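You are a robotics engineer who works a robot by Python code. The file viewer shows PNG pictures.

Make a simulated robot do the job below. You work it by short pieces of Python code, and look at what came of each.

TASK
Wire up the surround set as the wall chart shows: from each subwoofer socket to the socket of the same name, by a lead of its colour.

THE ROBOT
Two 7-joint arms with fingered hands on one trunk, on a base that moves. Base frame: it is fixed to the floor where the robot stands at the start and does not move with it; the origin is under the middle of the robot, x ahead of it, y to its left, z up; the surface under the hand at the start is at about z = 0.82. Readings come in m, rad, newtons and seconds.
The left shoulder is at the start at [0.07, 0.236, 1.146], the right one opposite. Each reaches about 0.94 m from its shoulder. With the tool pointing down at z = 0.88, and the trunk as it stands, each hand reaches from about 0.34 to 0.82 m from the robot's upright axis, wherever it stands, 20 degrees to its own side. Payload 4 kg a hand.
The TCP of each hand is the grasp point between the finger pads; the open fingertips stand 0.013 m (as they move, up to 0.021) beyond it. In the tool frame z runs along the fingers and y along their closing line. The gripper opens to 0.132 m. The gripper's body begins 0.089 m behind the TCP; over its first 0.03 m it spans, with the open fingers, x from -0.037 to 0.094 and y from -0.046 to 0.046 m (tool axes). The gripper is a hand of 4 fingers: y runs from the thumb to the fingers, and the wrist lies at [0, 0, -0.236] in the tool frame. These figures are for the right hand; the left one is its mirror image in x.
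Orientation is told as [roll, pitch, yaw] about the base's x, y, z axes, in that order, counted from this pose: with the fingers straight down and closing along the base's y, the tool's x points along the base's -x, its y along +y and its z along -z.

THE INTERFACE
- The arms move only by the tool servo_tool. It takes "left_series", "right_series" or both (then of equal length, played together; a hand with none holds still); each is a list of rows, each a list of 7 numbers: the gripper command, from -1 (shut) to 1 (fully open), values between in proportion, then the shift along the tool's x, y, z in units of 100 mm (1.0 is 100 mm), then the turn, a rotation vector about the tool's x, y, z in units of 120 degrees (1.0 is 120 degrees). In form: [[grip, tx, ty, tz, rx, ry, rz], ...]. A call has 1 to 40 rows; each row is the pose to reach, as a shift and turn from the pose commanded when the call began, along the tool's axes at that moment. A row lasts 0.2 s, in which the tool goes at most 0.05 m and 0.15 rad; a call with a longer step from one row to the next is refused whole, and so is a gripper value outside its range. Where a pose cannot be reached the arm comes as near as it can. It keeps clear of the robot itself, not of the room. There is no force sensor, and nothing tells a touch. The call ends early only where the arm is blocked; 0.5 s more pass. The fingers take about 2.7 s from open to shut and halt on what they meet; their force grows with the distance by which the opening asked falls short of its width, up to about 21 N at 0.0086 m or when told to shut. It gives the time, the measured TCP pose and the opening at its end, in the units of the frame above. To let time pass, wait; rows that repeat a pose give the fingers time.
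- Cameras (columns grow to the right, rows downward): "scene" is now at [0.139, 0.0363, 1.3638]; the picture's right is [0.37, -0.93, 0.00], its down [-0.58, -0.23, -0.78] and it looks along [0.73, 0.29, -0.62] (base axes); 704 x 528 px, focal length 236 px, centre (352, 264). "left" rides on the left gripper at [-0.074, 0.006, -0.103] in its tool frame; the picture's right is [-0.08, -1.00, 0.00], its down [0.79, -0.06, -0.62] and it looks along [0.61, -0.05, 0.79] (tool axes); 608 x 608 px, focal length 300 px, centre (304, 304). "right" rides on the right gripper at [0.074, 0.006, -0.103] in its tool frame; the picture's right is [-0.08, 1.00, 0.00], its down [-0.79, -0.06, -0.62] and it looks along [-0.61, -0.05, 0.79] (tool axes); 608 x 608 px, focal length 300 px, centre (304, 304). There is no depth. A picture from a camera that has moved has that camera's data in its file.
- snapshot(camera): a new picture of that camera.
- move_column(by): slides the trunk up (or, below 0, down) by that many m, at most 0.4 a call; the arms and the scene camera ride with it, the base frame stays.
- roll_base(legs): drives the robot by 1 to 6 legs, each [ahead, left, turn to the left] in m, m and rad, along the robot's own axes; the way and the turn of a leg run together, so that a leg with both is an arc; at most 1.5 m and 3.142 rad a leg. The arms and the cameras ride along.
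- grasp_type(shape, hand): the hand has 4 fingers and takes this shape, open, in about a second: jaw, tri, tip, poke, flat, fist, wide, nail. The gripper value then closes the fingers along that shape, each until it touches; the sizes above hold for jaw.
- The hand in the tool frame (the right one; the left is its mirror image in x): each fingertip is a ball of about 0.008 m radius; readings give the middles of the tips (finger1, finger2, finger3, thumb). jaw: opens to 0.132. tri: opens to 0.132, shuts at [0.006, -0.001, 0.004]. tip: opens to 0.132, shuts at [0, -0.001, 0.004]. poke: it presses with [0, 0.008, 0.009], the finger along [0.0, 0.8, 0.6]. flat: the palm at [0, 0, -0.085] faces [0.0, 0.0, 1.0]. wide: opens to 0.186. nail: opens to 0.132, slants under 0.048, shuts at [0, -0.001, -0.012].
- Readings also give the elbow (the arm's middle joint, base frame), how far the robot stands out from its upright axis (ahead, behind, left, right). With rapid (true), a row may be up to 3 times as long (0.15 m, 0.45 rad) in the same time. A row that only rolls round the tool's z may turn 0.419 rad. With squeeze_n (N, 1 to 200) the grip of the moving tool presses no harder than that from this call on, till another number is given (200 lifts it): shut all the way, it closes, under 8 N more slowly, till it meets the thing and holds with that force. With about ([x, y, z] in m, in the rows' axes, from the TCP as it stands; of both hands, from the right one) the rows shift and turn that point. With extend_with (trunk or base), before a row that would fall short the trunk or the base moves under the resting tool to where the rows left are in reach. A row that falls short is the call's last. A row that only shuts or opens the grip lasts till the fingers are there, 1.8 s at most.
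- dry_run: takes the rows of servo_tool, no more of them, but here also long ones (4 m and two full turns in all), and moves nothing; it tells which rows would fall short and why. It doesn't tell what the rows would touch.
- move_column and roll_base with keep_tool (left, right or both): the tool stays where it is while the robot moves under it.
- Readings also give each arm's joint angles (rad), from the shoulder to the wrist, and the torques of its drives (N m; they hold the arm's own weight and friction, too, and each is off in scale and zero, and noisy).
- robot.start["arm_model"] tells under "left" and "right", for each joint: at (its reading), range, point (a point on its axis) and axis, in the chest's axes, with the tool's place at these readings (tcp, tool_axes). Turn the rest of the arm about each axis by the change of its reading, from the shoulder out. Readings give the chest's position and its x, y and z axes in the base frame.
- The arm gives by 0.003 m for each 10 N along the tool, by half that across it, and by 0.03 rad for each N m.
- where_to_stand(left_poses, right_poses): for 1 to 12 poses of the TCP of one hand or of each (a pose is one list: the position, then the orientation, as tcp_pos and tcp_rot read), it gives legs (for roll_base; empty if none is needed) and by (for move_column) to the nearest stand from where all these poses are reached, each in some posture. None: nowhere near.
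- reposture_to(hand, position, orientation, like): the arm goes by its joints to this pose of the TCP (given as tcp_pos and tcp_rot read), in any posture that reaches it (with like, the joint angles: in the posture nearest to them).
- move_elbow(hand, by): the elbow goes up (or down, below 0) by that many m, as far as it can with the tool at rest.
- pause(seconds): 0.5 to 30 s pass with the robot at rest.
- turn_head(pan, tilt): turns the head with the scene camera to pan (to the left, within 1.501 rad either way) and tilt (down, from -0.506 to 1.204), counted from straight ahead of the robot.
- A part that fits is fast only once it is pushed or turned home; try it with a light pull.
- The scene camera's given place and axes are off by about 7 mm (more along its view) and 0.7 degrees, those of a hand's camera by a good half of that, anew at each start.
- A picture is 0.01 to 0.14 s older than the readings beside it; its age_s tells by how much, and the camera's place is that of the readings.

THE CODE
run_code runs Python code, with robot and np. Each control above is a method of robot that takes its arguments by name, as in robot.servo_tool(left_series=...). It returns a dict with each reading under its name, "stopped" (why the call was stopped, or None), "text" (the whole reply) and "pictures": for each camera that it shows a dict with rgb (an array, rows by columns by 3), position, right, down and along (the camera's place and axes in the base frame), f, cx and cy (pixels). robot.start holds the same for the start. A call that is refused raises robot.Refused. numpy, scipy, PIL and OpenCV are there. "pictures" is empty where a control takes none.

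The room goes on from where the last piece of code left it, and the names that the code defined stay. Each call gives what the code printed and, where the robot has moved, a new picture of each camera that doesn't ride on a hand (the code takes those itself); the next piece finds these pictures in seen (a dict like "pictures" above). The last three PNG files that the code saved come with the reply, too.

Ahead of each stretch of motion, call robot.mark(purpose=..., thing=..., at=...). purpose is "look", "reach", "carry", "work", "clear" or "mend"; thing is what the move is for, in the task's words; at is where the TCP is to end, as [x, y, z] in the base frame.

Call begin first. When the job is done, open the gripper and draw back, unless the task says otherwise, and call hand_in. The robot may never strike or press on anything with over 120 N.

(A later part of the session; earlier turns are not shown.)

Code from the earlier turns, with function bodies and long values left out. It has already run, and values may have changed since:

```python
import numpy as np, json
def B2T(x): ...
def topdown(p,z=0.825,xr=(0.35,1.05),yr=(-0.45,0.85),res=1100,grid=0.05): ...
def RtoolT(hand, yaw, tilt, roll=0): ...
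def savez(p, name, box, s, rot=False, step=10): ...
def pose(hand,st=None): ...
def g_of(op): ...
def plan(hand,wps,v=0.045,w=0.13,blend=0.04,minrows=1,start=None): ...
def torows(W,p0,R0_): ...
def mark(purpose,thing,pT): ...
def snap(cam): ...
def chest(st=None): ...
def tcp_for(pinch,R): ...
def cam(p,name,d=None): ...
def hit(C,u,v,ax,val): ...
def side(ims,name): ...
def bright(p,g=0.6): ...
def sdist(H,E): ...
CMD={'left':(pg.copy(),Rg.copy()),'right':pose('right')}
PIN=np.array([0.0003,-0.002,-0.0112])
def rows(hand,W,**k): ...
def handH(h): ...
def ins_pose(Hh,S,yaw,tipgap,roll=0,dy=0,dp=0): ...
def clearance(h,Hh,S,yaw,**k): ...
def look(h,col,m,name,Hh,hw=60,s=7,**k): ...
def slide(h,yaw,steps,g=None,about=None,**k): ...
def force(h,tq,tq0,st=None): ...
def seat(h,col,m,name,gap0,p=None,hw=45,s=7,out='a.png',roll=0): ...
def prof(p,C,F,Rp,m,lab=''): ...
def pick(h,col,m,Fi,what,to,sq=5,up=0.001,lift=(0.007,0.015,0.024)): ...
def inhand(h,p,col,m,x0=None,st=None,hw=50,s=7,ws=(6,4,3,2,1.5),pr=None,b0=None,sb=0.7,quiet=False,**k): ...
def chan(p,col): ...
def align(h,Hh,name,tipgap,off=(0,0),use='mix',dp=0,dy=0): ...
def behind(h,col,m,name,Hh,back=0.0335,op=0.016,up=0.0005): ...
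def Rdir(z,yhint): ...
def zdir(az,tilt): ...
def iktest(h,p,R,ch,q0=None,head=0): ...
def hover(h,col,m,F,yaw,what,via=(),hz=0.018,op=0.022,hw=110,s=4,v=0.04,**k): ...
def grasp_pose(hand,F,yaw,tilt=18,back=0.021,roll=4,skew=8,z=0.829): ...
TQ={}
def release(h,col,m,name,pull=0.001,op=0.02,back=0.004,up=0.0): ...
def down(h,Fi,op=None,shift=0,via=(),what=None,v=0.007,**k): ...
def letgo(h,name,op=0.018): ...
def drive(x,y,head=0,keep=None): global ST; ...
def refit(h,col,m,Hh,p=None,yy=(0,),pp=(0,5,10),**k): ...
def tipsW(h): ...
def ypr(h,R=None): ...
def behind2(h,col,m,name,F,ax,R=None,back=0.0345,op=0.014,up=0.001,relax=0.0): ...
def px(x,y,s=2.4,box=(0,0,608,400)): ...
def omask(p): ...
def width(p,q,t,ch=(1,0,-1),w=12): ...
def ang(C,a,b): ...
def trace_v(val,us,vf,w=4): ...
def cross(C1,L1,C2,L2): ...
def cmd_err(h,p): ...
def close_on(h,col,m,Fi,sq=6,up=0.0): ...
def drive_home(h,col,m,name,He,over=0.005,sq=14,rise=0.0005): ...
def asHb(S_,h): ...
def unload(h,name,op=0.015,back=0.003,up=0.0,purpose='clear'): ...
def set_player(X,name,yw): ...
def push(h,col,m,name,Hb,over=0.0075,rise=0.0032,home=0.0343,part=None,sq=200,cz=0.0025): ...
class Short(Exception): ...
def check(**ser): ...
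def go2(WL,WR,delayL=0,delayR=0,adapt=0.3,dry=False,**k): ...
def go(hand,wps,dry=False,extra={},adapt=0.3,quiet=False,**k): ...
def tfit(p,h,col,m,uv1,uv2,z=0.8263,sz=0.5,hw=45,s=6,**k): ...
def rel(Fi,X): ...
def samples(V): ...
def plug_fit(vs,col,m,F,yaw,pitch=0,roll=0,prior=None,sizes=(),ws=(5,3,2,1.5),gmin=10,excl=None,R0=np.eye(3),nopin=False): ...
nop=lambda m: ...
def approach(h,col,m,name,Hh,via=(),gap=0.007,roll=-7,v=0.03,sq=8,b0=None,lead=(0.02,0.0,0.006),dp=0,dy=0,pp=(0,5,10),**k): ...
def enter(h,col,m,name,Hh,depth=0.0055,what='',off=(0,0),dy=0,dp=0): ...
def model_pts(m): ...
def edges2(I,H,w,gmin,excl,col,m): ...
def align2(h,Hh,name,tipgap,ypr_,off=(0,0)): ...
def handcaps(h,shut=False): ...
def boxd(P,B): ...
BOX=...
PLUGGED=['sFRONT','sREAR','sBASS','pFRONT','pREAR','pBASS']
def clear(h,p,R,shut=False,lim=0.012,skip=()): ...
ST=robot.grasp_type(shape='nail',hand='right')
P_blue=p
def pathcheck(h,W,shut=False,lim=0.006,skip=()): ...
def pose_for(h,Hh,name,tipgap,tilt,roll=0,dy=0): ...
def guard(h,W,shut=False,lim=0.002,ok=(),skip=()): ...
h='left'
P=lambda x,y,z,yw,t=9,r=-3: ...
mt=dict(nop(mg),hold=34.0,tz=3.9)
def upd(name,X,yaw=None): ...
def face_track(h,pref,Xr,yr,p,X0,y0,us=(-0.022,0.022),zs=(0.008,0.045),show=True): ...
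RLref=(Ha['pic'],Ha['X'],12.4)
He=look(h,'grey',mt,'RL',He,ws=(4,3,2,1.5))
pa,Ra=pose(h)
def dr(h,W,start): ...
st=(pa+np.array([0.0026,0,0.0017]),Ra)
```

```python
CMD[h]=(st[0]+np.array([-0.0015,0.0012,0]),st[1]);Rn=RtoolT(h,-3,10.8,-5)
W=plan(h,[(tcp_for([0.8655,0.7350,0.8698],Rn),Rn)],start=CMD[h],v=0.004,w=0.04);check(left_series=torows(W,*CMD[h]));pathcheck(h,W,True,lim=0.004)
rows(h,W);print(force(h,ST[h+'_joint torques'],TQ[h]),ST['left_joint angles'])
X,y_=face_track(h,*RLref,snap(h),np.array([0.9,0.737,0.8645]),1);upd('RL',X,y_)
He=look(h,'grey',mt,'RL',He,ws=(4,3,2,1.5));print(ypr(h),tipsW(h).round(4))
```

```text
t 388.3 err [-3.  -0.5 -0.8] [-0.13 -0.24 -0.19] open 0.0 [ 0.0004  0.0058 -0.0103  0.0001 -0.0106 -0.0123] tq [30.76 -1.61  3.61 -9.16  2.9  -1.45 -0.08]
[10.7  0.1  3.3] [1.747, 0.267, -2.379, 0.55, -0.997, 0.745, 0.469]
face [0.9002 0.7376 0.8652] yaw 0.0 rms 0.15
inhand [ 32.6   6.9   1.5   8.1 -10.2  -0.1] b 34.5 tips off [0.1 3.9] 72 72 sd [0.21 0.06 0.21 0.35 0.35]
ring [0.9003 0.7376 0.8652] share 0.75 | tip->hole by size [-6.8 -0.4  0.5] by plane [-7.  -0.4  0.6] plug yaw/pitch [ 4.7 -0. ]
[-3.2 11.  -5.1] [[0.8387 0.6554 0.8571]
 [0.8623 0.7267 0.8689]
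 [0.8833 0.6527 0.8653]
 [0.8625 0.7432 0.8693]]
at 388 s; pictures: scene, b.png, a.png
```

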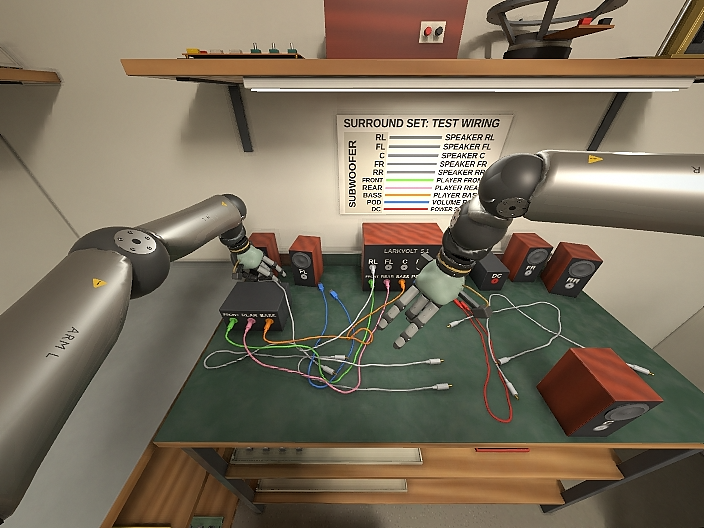

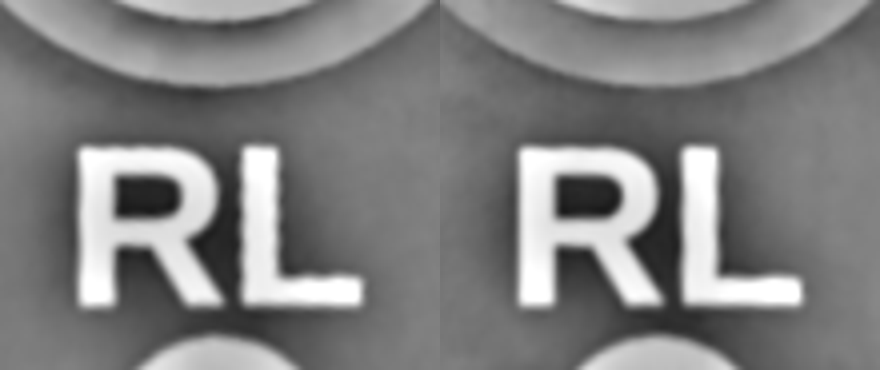

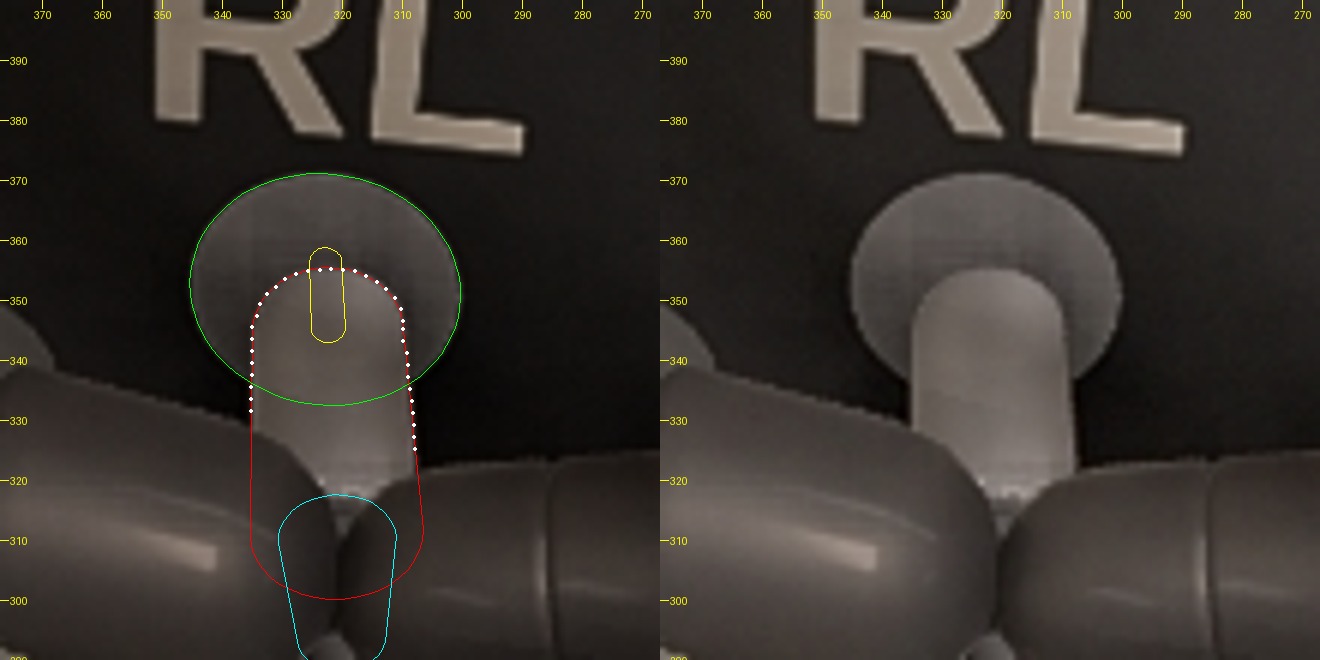

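```python
p,R=CMD[h];pn=p+R@PIN;W=[]
for dx,dy_,t_ in [(0,1.8,11),(0,3.2,11.2),(2.5,3.4,11.5),(5,3.4,11.8),(7.2,3.4,12)]:
    Rn=RtoolT(h,-2.5,t_,-5);W.append((tcp_for(pn+[dx/1000,dy_/1000,0],Rn),Rn,-1))
check(left_series=torows(W,*CMD[h]));rows(h,W);print(force(h,ST[h+'_joint torques'],TQ[h]),ST['left_joint angles'])
S_=seat(h,'grey',mt,'RL',0.001,out='b.png')
```

```text
t 389.6 err [-4.8 -1.6 -0.6] [-0.21  0.21 -0.19] open 0.0 [ 0.0004  0.0058 -0.0103  0.0001 -0.0106 -0.0123] tq [ 33.54  -0.2    3.13 -11.81   4.28  -2.8    0.06]
[18.3  2.5  4.4] [1.733, 0.255, -2.395, 0.506, -0.979, 0.766, 0.476]
gap -0.0 mm yaw/pitch [-0.5  0.1] 50 53 ring moved [-0.3  0.1  0.4] share 0.72 tips [-33.5   0.6   4.3]
at 390 s; pictures: scene, b.png
```

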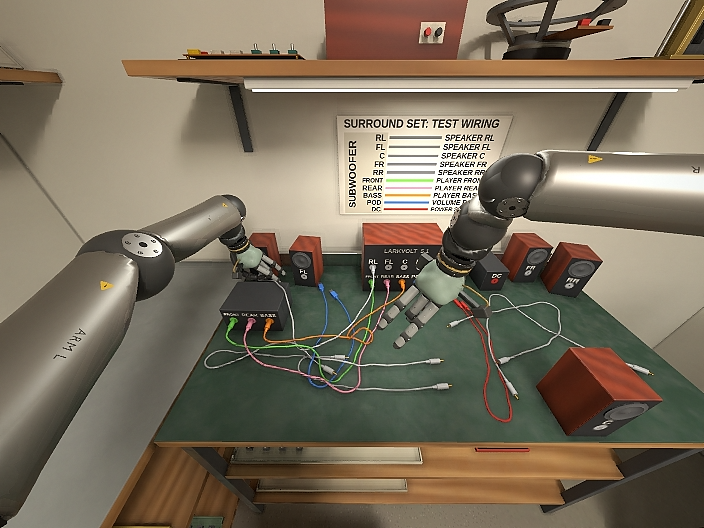

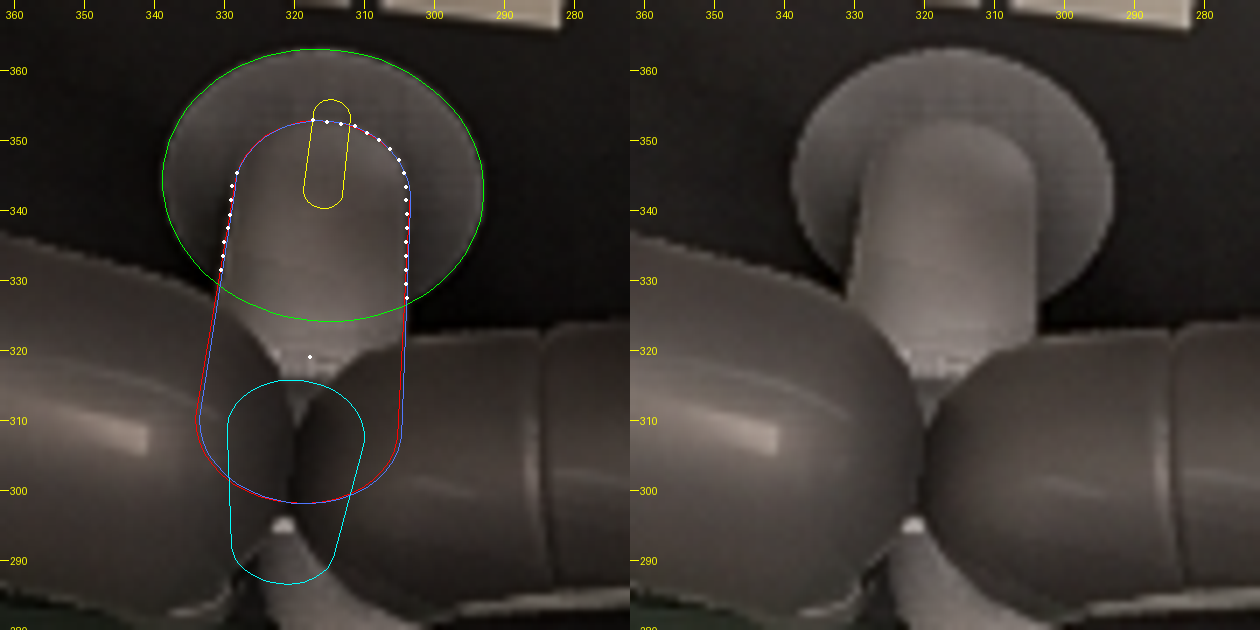

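```python
p,R=CMD[h];pn=p+R@PIN;PLUGGED.append('RL');BOX['RLs']=((0.9002,0.7376),0,0.1,0.079,0.968)
def PP(pn,d,yw,t_,rl,g): Rn=RtoolT(h,yw,t_,rl);return (tcp_for(pn+np.array(d)/1000,Rn),Rn,g)
W=[PP(pn,(-3.5,-0.5,-0.3),-3,12,-6,-1),PP(pn,(-7.0,-1,-0.6),-5,12,-9,-1)]
rows(h,W);print('pull',force(h,ST[h+'_joint torques'],TQ[h]))
g=g_of(0.015);W=[PP(pn,(-7.0,-1,-0.6),-5,12,-9,g),PP(pn,(-9,-1,7),-5,12,-10,g),PP(pn,(-10,0,16),-5,12,-10,g)];pathcheck(h,W,False,lim=0.006,skip=('RL',));guard(h,W,False,skip=('RL',))
mark('clear','plug in speaker RL',W[-1][0]+[0,0,0.05]);rows(h,W)
S_=seat(h,'grey',mt,'RL',0.0,out='b.png');savez(bright(S_['pic'],0.7),'l.png',(0,0,608,608),1.5,True,50)
topdown(snap('scene'),xr=(0.38,1.0),yr=(0.1,0.85),res=1700).save('t.png')
```

```text
t 390.3 err [ 1.9 -0.  -0.4] [ 0.11 -0.48 -0.52] open 0.0 [ 0.0004  0.0058 -0.0103  0.0001 -0.0106 -0.0123] tq [27.33 -1.2   3.34 -5.91  0.71 -0.17 -0.04]
pull [ 0.6 -0.5  1.8]
  row 0 [0.867 0.734 0.859] ['front-FLs 5']
t 392.7 err [-1.8 -0.4 -0.1] [-0.12 -0.56 -0.1 ] open 0.0154 [-0.0002  0.016  -0.0112  0.     -0.0179 -0.0119] tq [26.99 -2.1   3.51 -5.43  0.51  0.21  0.06]
gap -0.3 mm yaw/pitch [ 2.  -0.6] 118 142 ring moved [ 1.4 -0.  -0. ] share 0.60 tips [-38.3   0.2  19.6]
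at 393 s; pictures: scene, b.png, l.png, t.png
```

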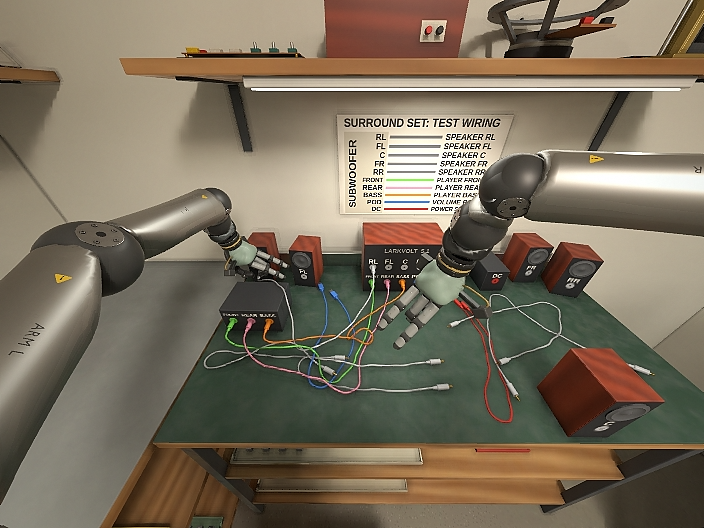

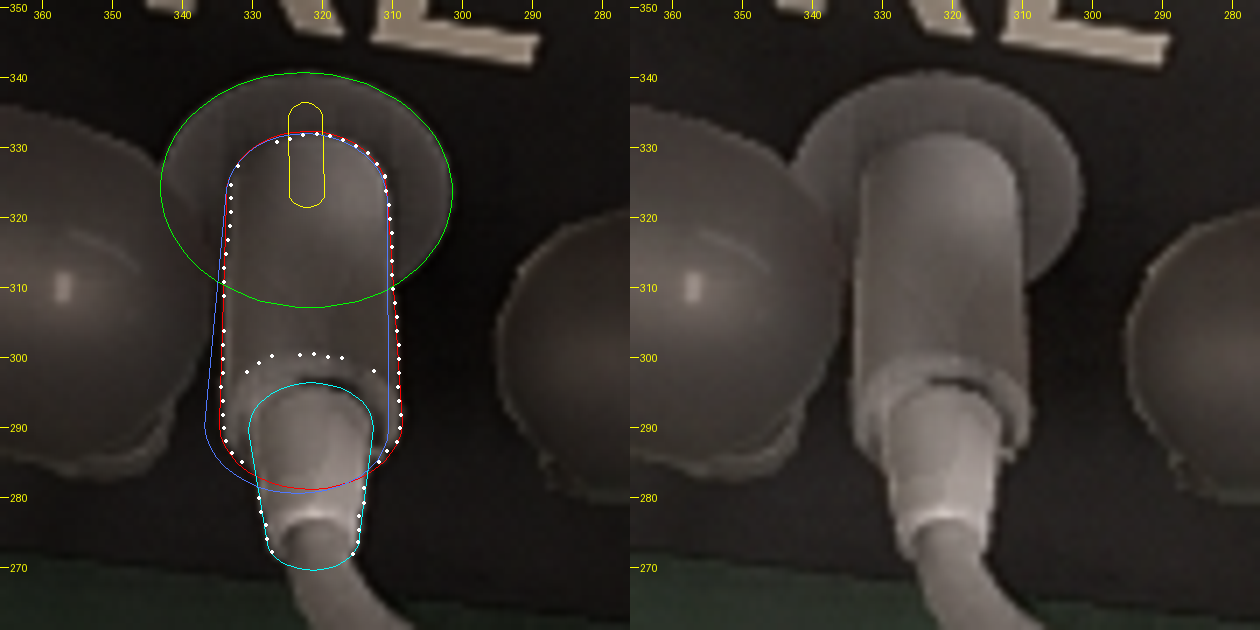

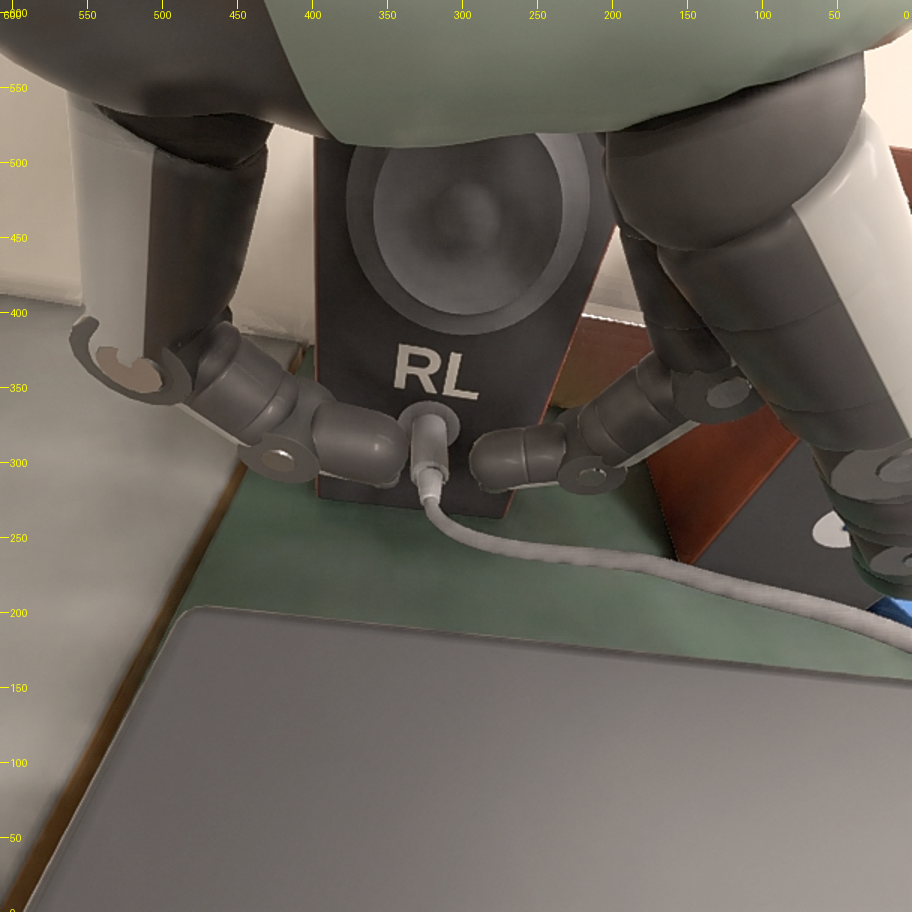

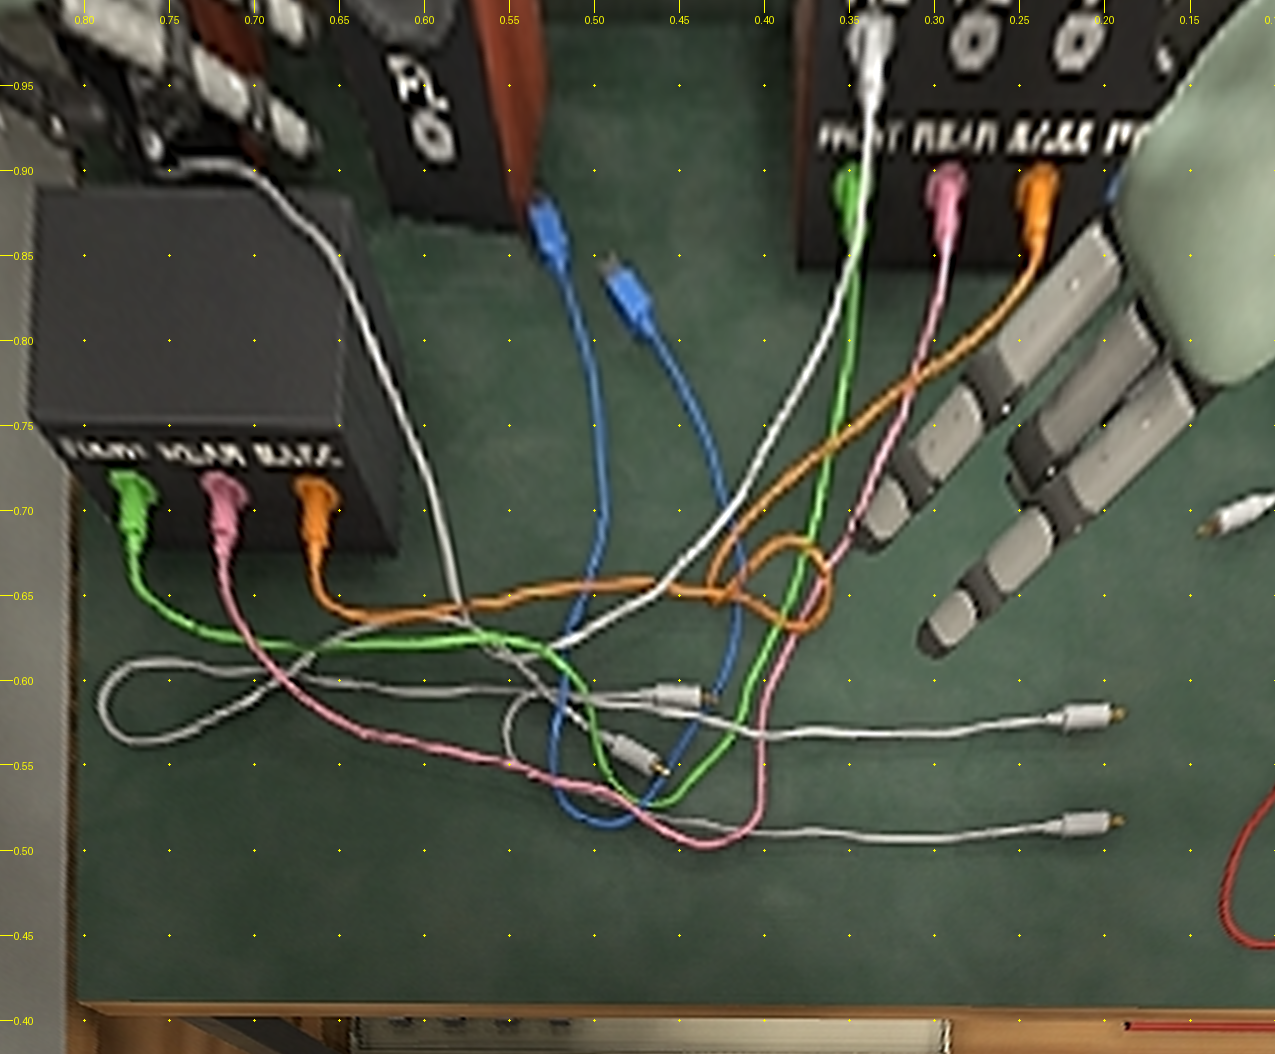

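```python
pr_=snap('right');savez(bright(pr_,0.8),'r.png',(380,120,608,360),4.5,True,20);savez(snap('scene'),'s.png',(280,320,390,410),10,False,10)
ids=[k for k in globals() if k.startswith('P_')]; print(ids); savez(bright(P_blue,0.8),'b.png',(0,0,608,608),1.5,True,50)
```

```text
['P_or', 'P_h', 'P_G12', 'P_o1', 'P_RL', 'P_G1', 'P_blue']
at 393 s; pictures: r.png, s.png, b.png
```

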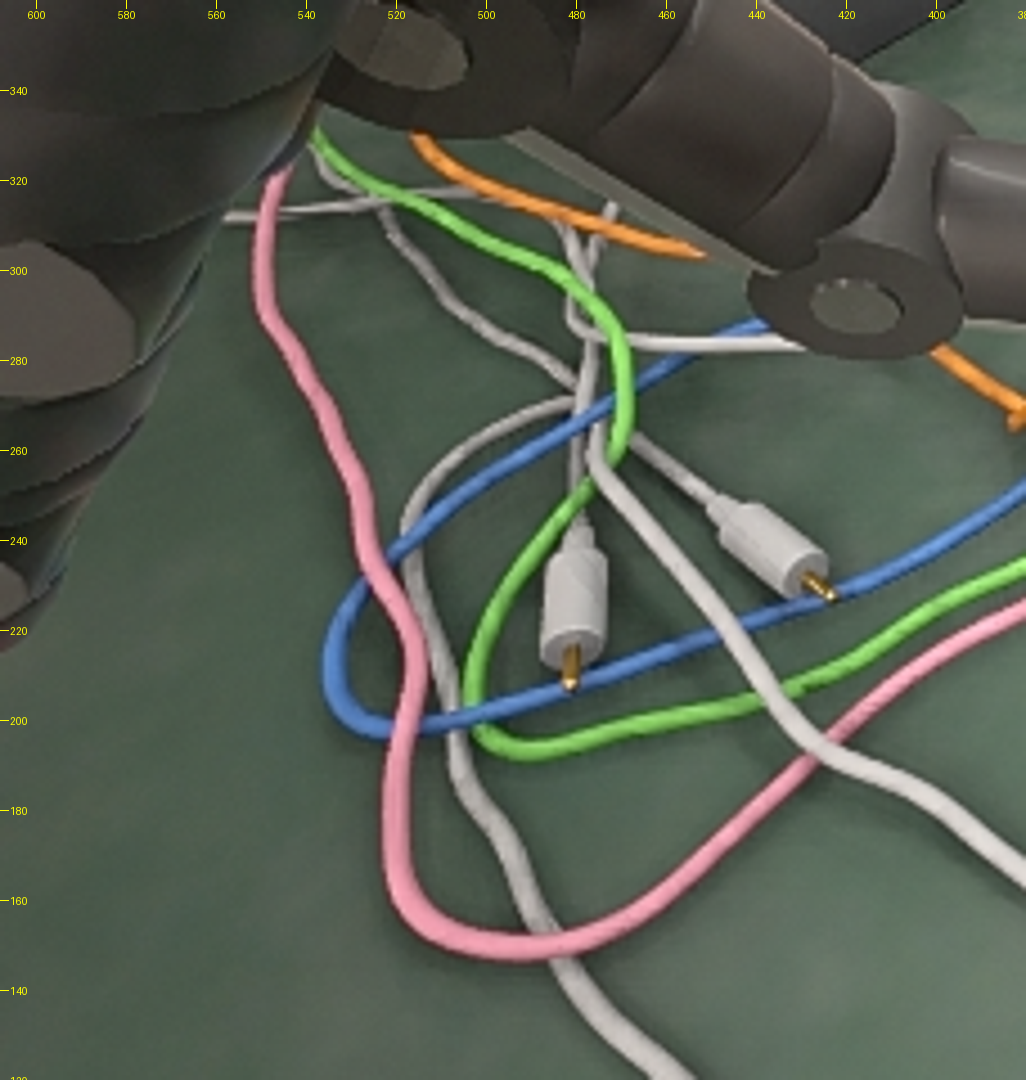

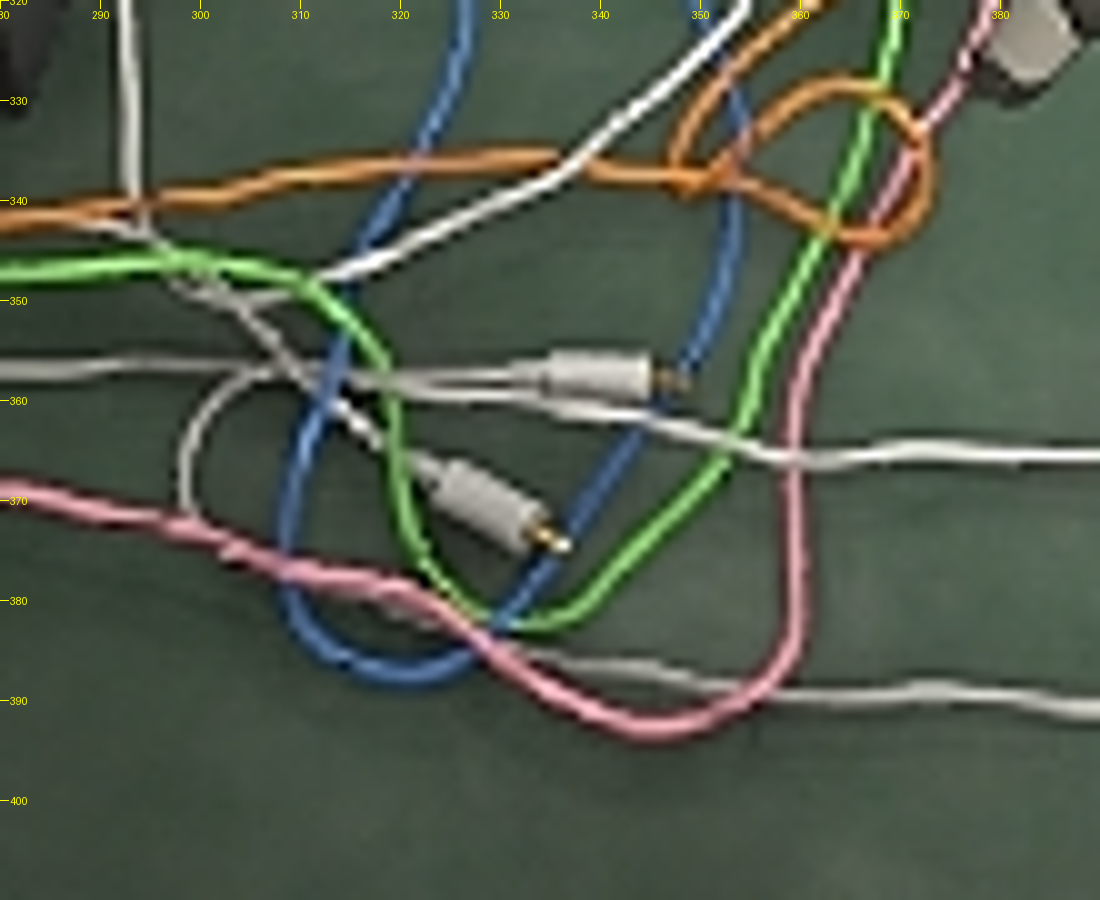

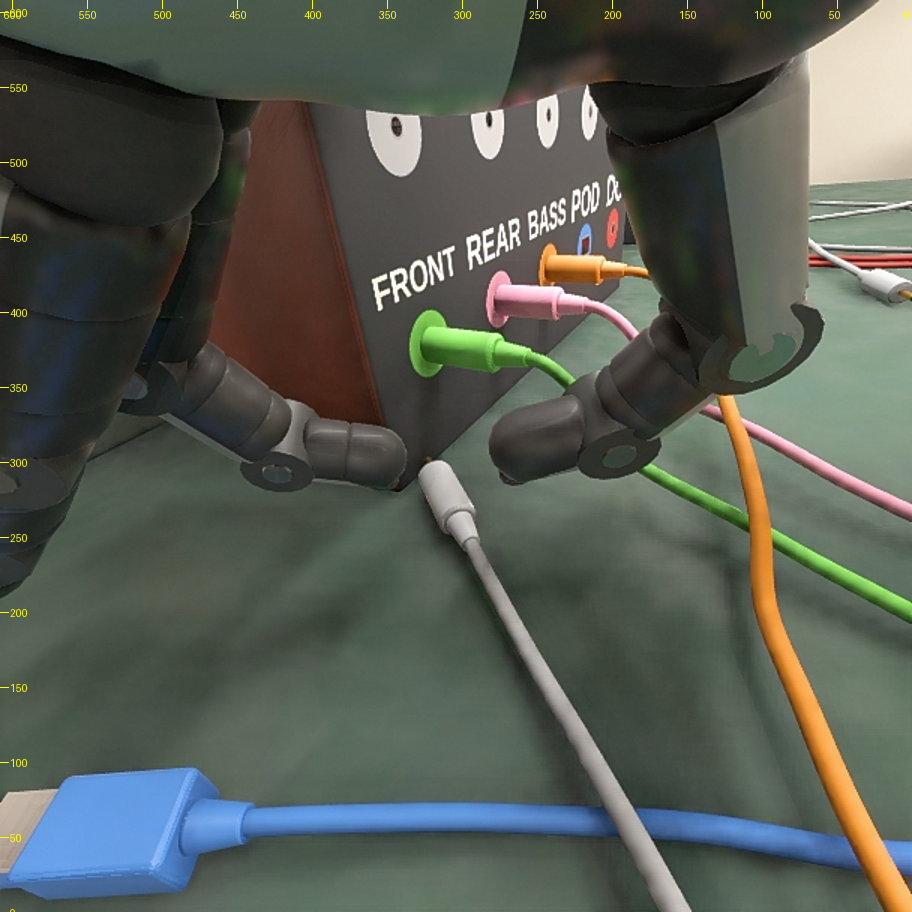

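```python
C=cam(pr_,'right');Q=np.array([hit(C,*uv,2,0.8245) for uv in [(526,232),(532,222),(534,212),(532,203),(525,198)]]);print(Q.round(4))
Pc=Q[2];Rg=RtoolT('right',85,10,6);pg=tcp_for([Pc[0],Pc[1],0.829],Rg)
WR=plan('right',[(pg+[0,-0.02,0.08],Rg,g_of(0.016)),(pg+[0,0,0.028],Rg)],start=CMD['right'],v=0.045,blend=0.04)
p0,R0=CMD['left']
WL=plan('left',[(p0+[-0.006,0.002,0.06],R0),(np.array([0.79,0.72,0.965]),RtoolT('left',-20,12,-6)),(np.array([0.68,0.66,0.98]),RtoolT('left',-65,12,-4))],start=CMD['left'],v=0.045,blend=0.03)
guard('left',WL,False,skip=('RL',));guard('right',WR);mark('reach','blue lead, to draw it out of the tangle',pg)
go2(WL,WR)
pr2=snap('right');pl2=snap('left');side([savez(bright(pr2,0.8),'r.png',(154,130,454,430),2.7,True,20),savez(bright(pl2,0.8),'l.png',(0,0,608,608),1.33,True,50)],'a.png')
```

```text
[[0.5383 0.5281 0.8245]
 [0.5288 0.5203 0.8245]
 [0.5221 0.5092 0.8245]
 [0.5186 0.4965 0.8245]
 [0.5199 0.4847 0.8245]]
left t 396.2 p [0.6774 0.6611 0.9768] open 0.0154 q [ 2.23  0.69 -2.19  1.59 -1.18  0.61 -0.23] elb [0.4  0.86 1.31] stopped None
  err [-2.6  1.1 -3.2] [-0.1  -0.32 -0.25] tq [19.35 -4.89  8.59 -4.4   0.34  0.25  0.07]
right t 396.2 p [0.5202 0.5114 0.8466] open 0.0165 q [ 1.93  0.08 -1.96  1.79 -0.94  0.33  0.29] elb [0.49 0.19 1.26] stopped None
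  err [ 1.  -0.3  0.3] [-0.14  0.05  0.04] tq [19.03  3.93  7.89 -4.19  0.17  0.01  0.05]
at 396 s; pictures: scene, r.png, l.png, a.png
```

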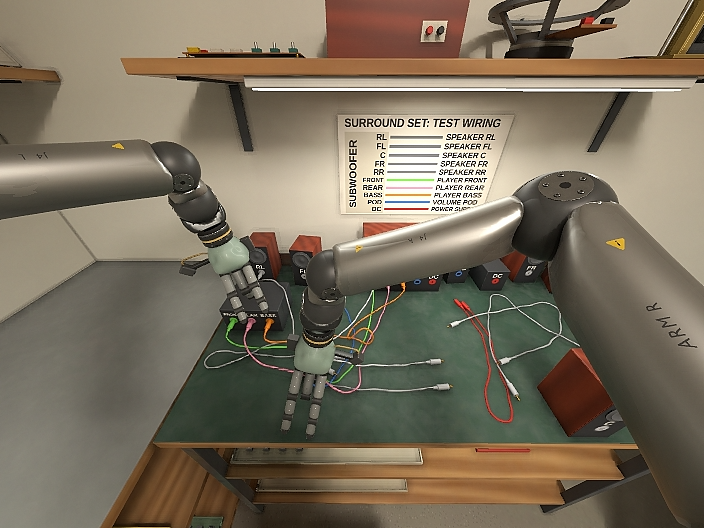

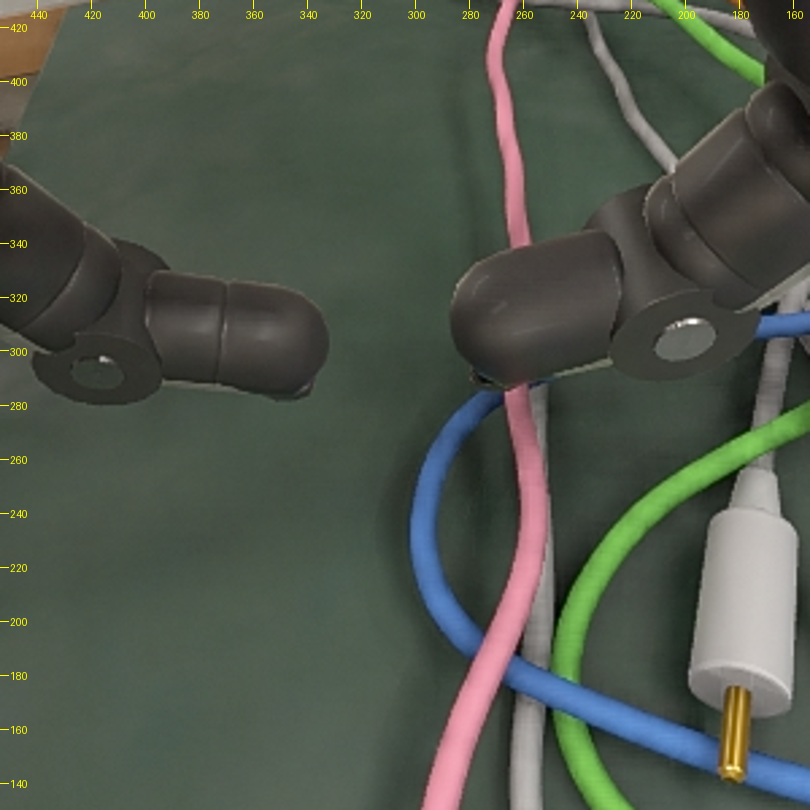

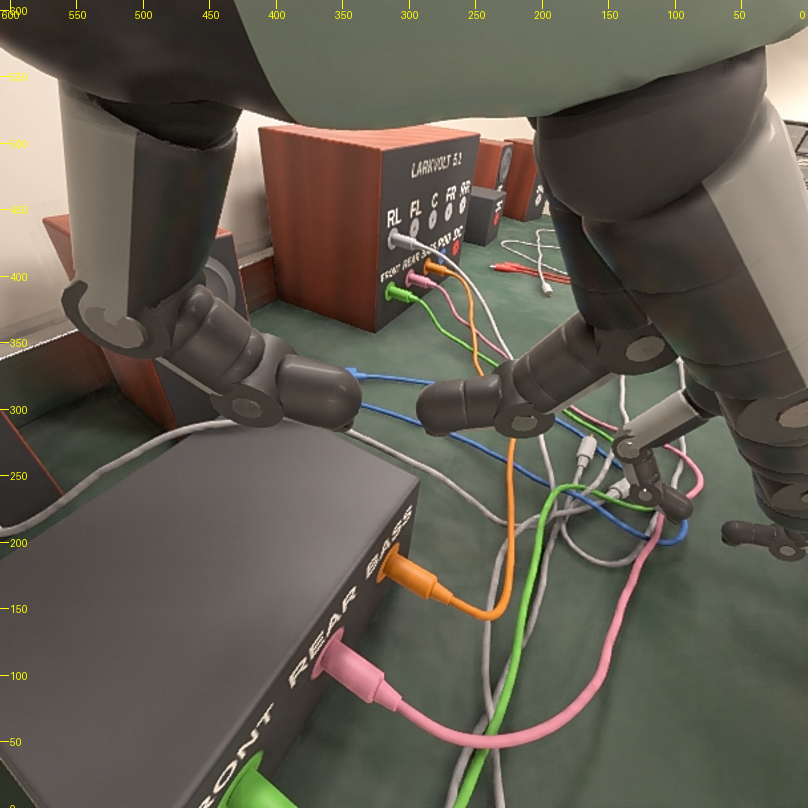

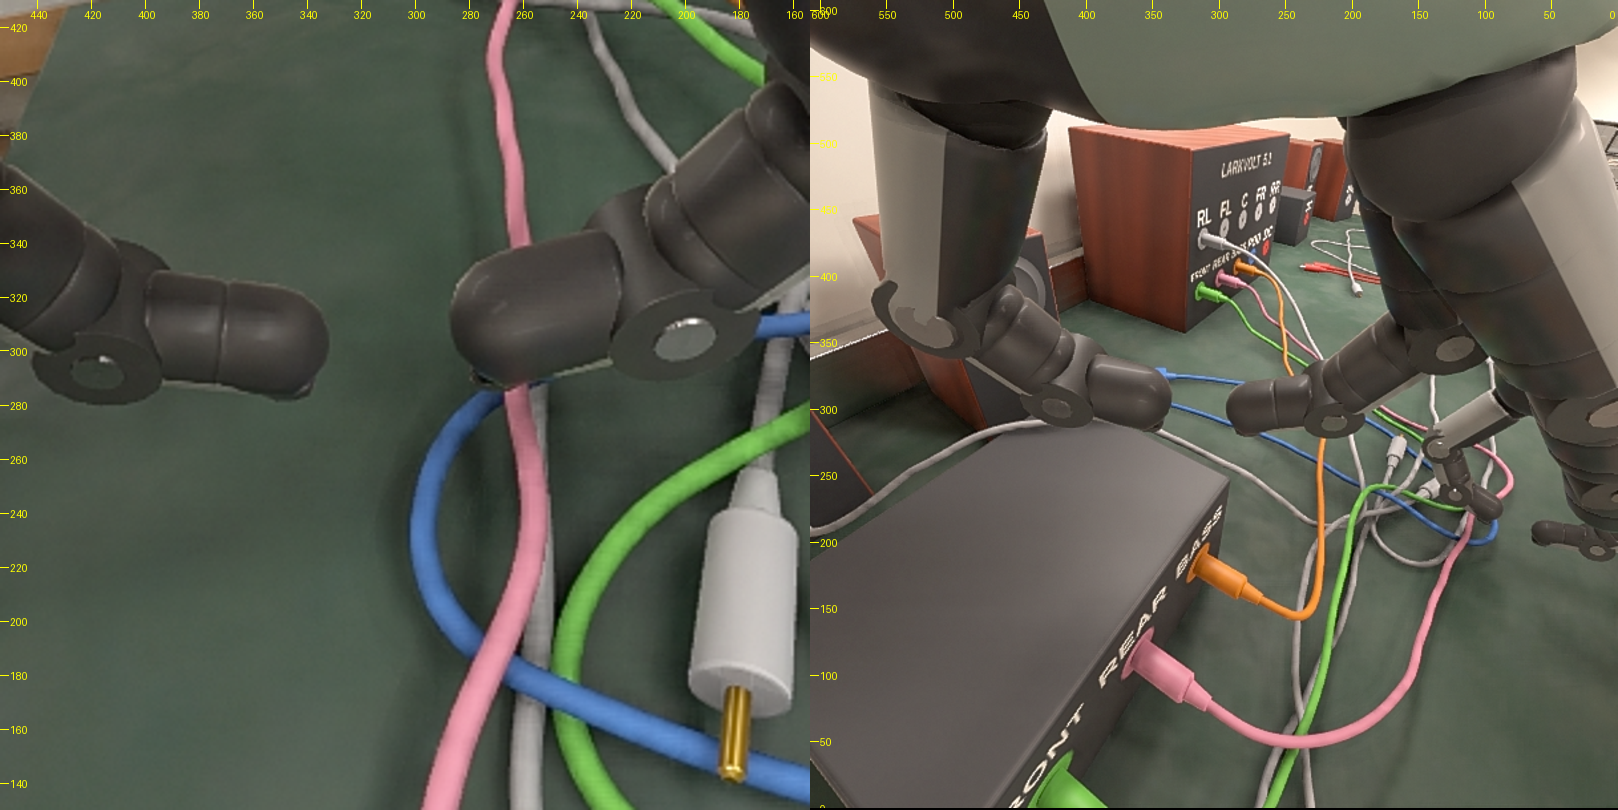

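```python
h='right';C=cam(pr2,h);Pb=hit(C,298,236,2,0.8245);Pp_=hit(C,256,238,2,0.829);print(Pb,Pp_,hit(C,296,255,2,0.8245),hit(C,295,217,2,0.8245))
Rg=RtoolT(h,88,10,3);pg=tcp_for([Pb[0]-0.0035,Pb[1],0.8278],Rg)+np.r_[cmd_err(h,pr2)[:2],0]
go(h,[(pg+[0,0,0.014],Rg,g_of(0.011)),(pg,Rg)],v=0.008,w=0.09,blend=0.004,adapt=0,quiet=True);print(tipsW(h).round(4))
p,R=CMD[h];rows(h,[(p,R,-1),(p+[0,0,0.001],R,-1)],squeeze_n=8)
savez(bright(snap(h),0.8),'r.png',(154,160,454,400),3.5,True,20)
```

```text
[0.5203 0.4996 0.8245] [0.537  0.4932 0.829 ] [0.523  0.5095 0.8245] [0.5198 0.4903 0.8245]
  err [ 1.2 -1.1  2.4] [-0.02 -0.18 -0.26] tq [16.52  2.56  5.95 -2.11 -0.22  0.24  0.13]
[[0.4122 0.4803 0.8315]
 [0.5025 0.4992 0.8311]
 [0.4177 0.5264 0.8365]
 [0.529  0.4983 0.833 ]]
t 399.4 err [ 0.8 -1.2  1.5] [-0.18  0.11 -0.27] open 0.0 [-0.0002  0.0027 -0.0113 -0.0004 -0.0127 -0.0137] tq [16.52  2.8   6.82 -3.   -0.11  0.13 -0.01]
at 399 s; pictures: scene, r.png
```

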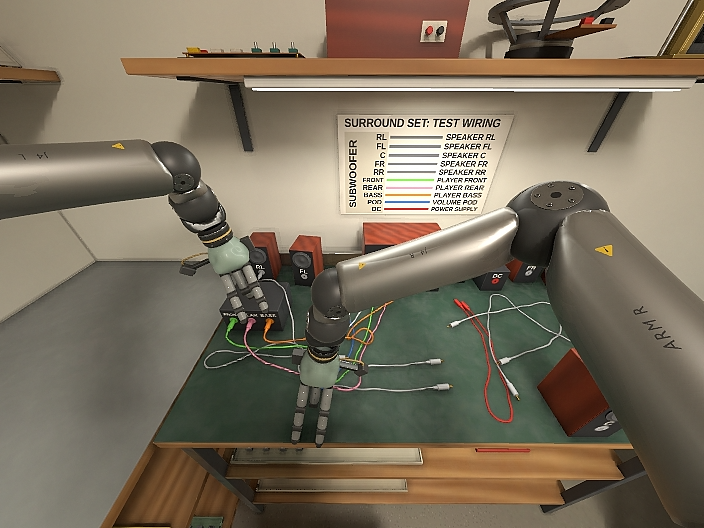

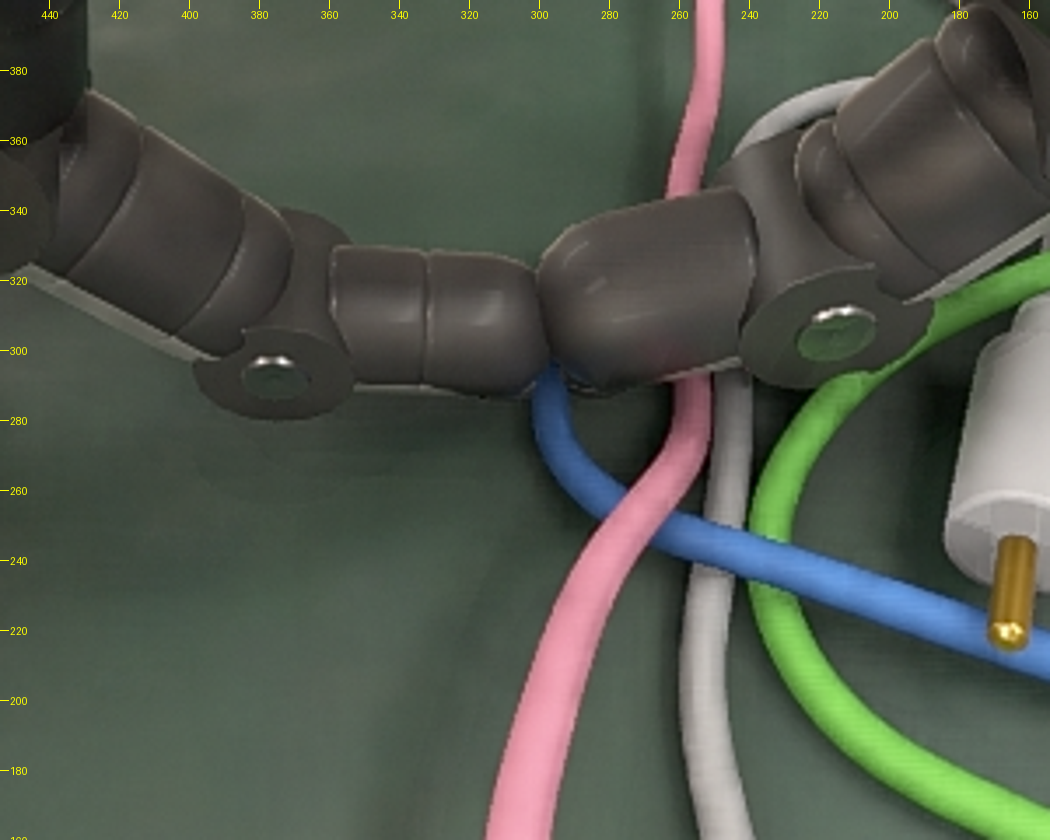

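```python
p,R=CMD[h];mark('work','blue lead drawn out of the tangle',[0.62,0.0,0.85])
go(h,[(p+[-0.004,0,0.008],R),(np.array([0.44,0.46,0.838]),RtoolT(h,80,10,5)),(np.array([0.40,0.40,0.85]),RtoolT(h,75,10,5))],v=0.025,blend=0.02,extra=dict(squeeze_n=16))
side([savez(bright(snap(h),0.8),'r.png',(0,0,608,608),1.33,True,50),savez(bright(snap('left'),0.8),'l.png',(0,100,400,500),2.02,True,50)],'a.png')
```

```text
right t 401.7 p [0.4009 0.3996 0.8502] open 0.0 q [ 1.98  0.38 -1.92  2.43 -0.97  0.05  0.71] elb [0.47 0.09 1.26] stopped None
  err [ 0.9 -0.4  0.2] [ 0.09 -0.12 -0.13] tq [15.37  1.2   7.06 -2.71  0.09 -0.04  0.11]
at 402 s; pictures: scene, r.png, l.png, a.png
```

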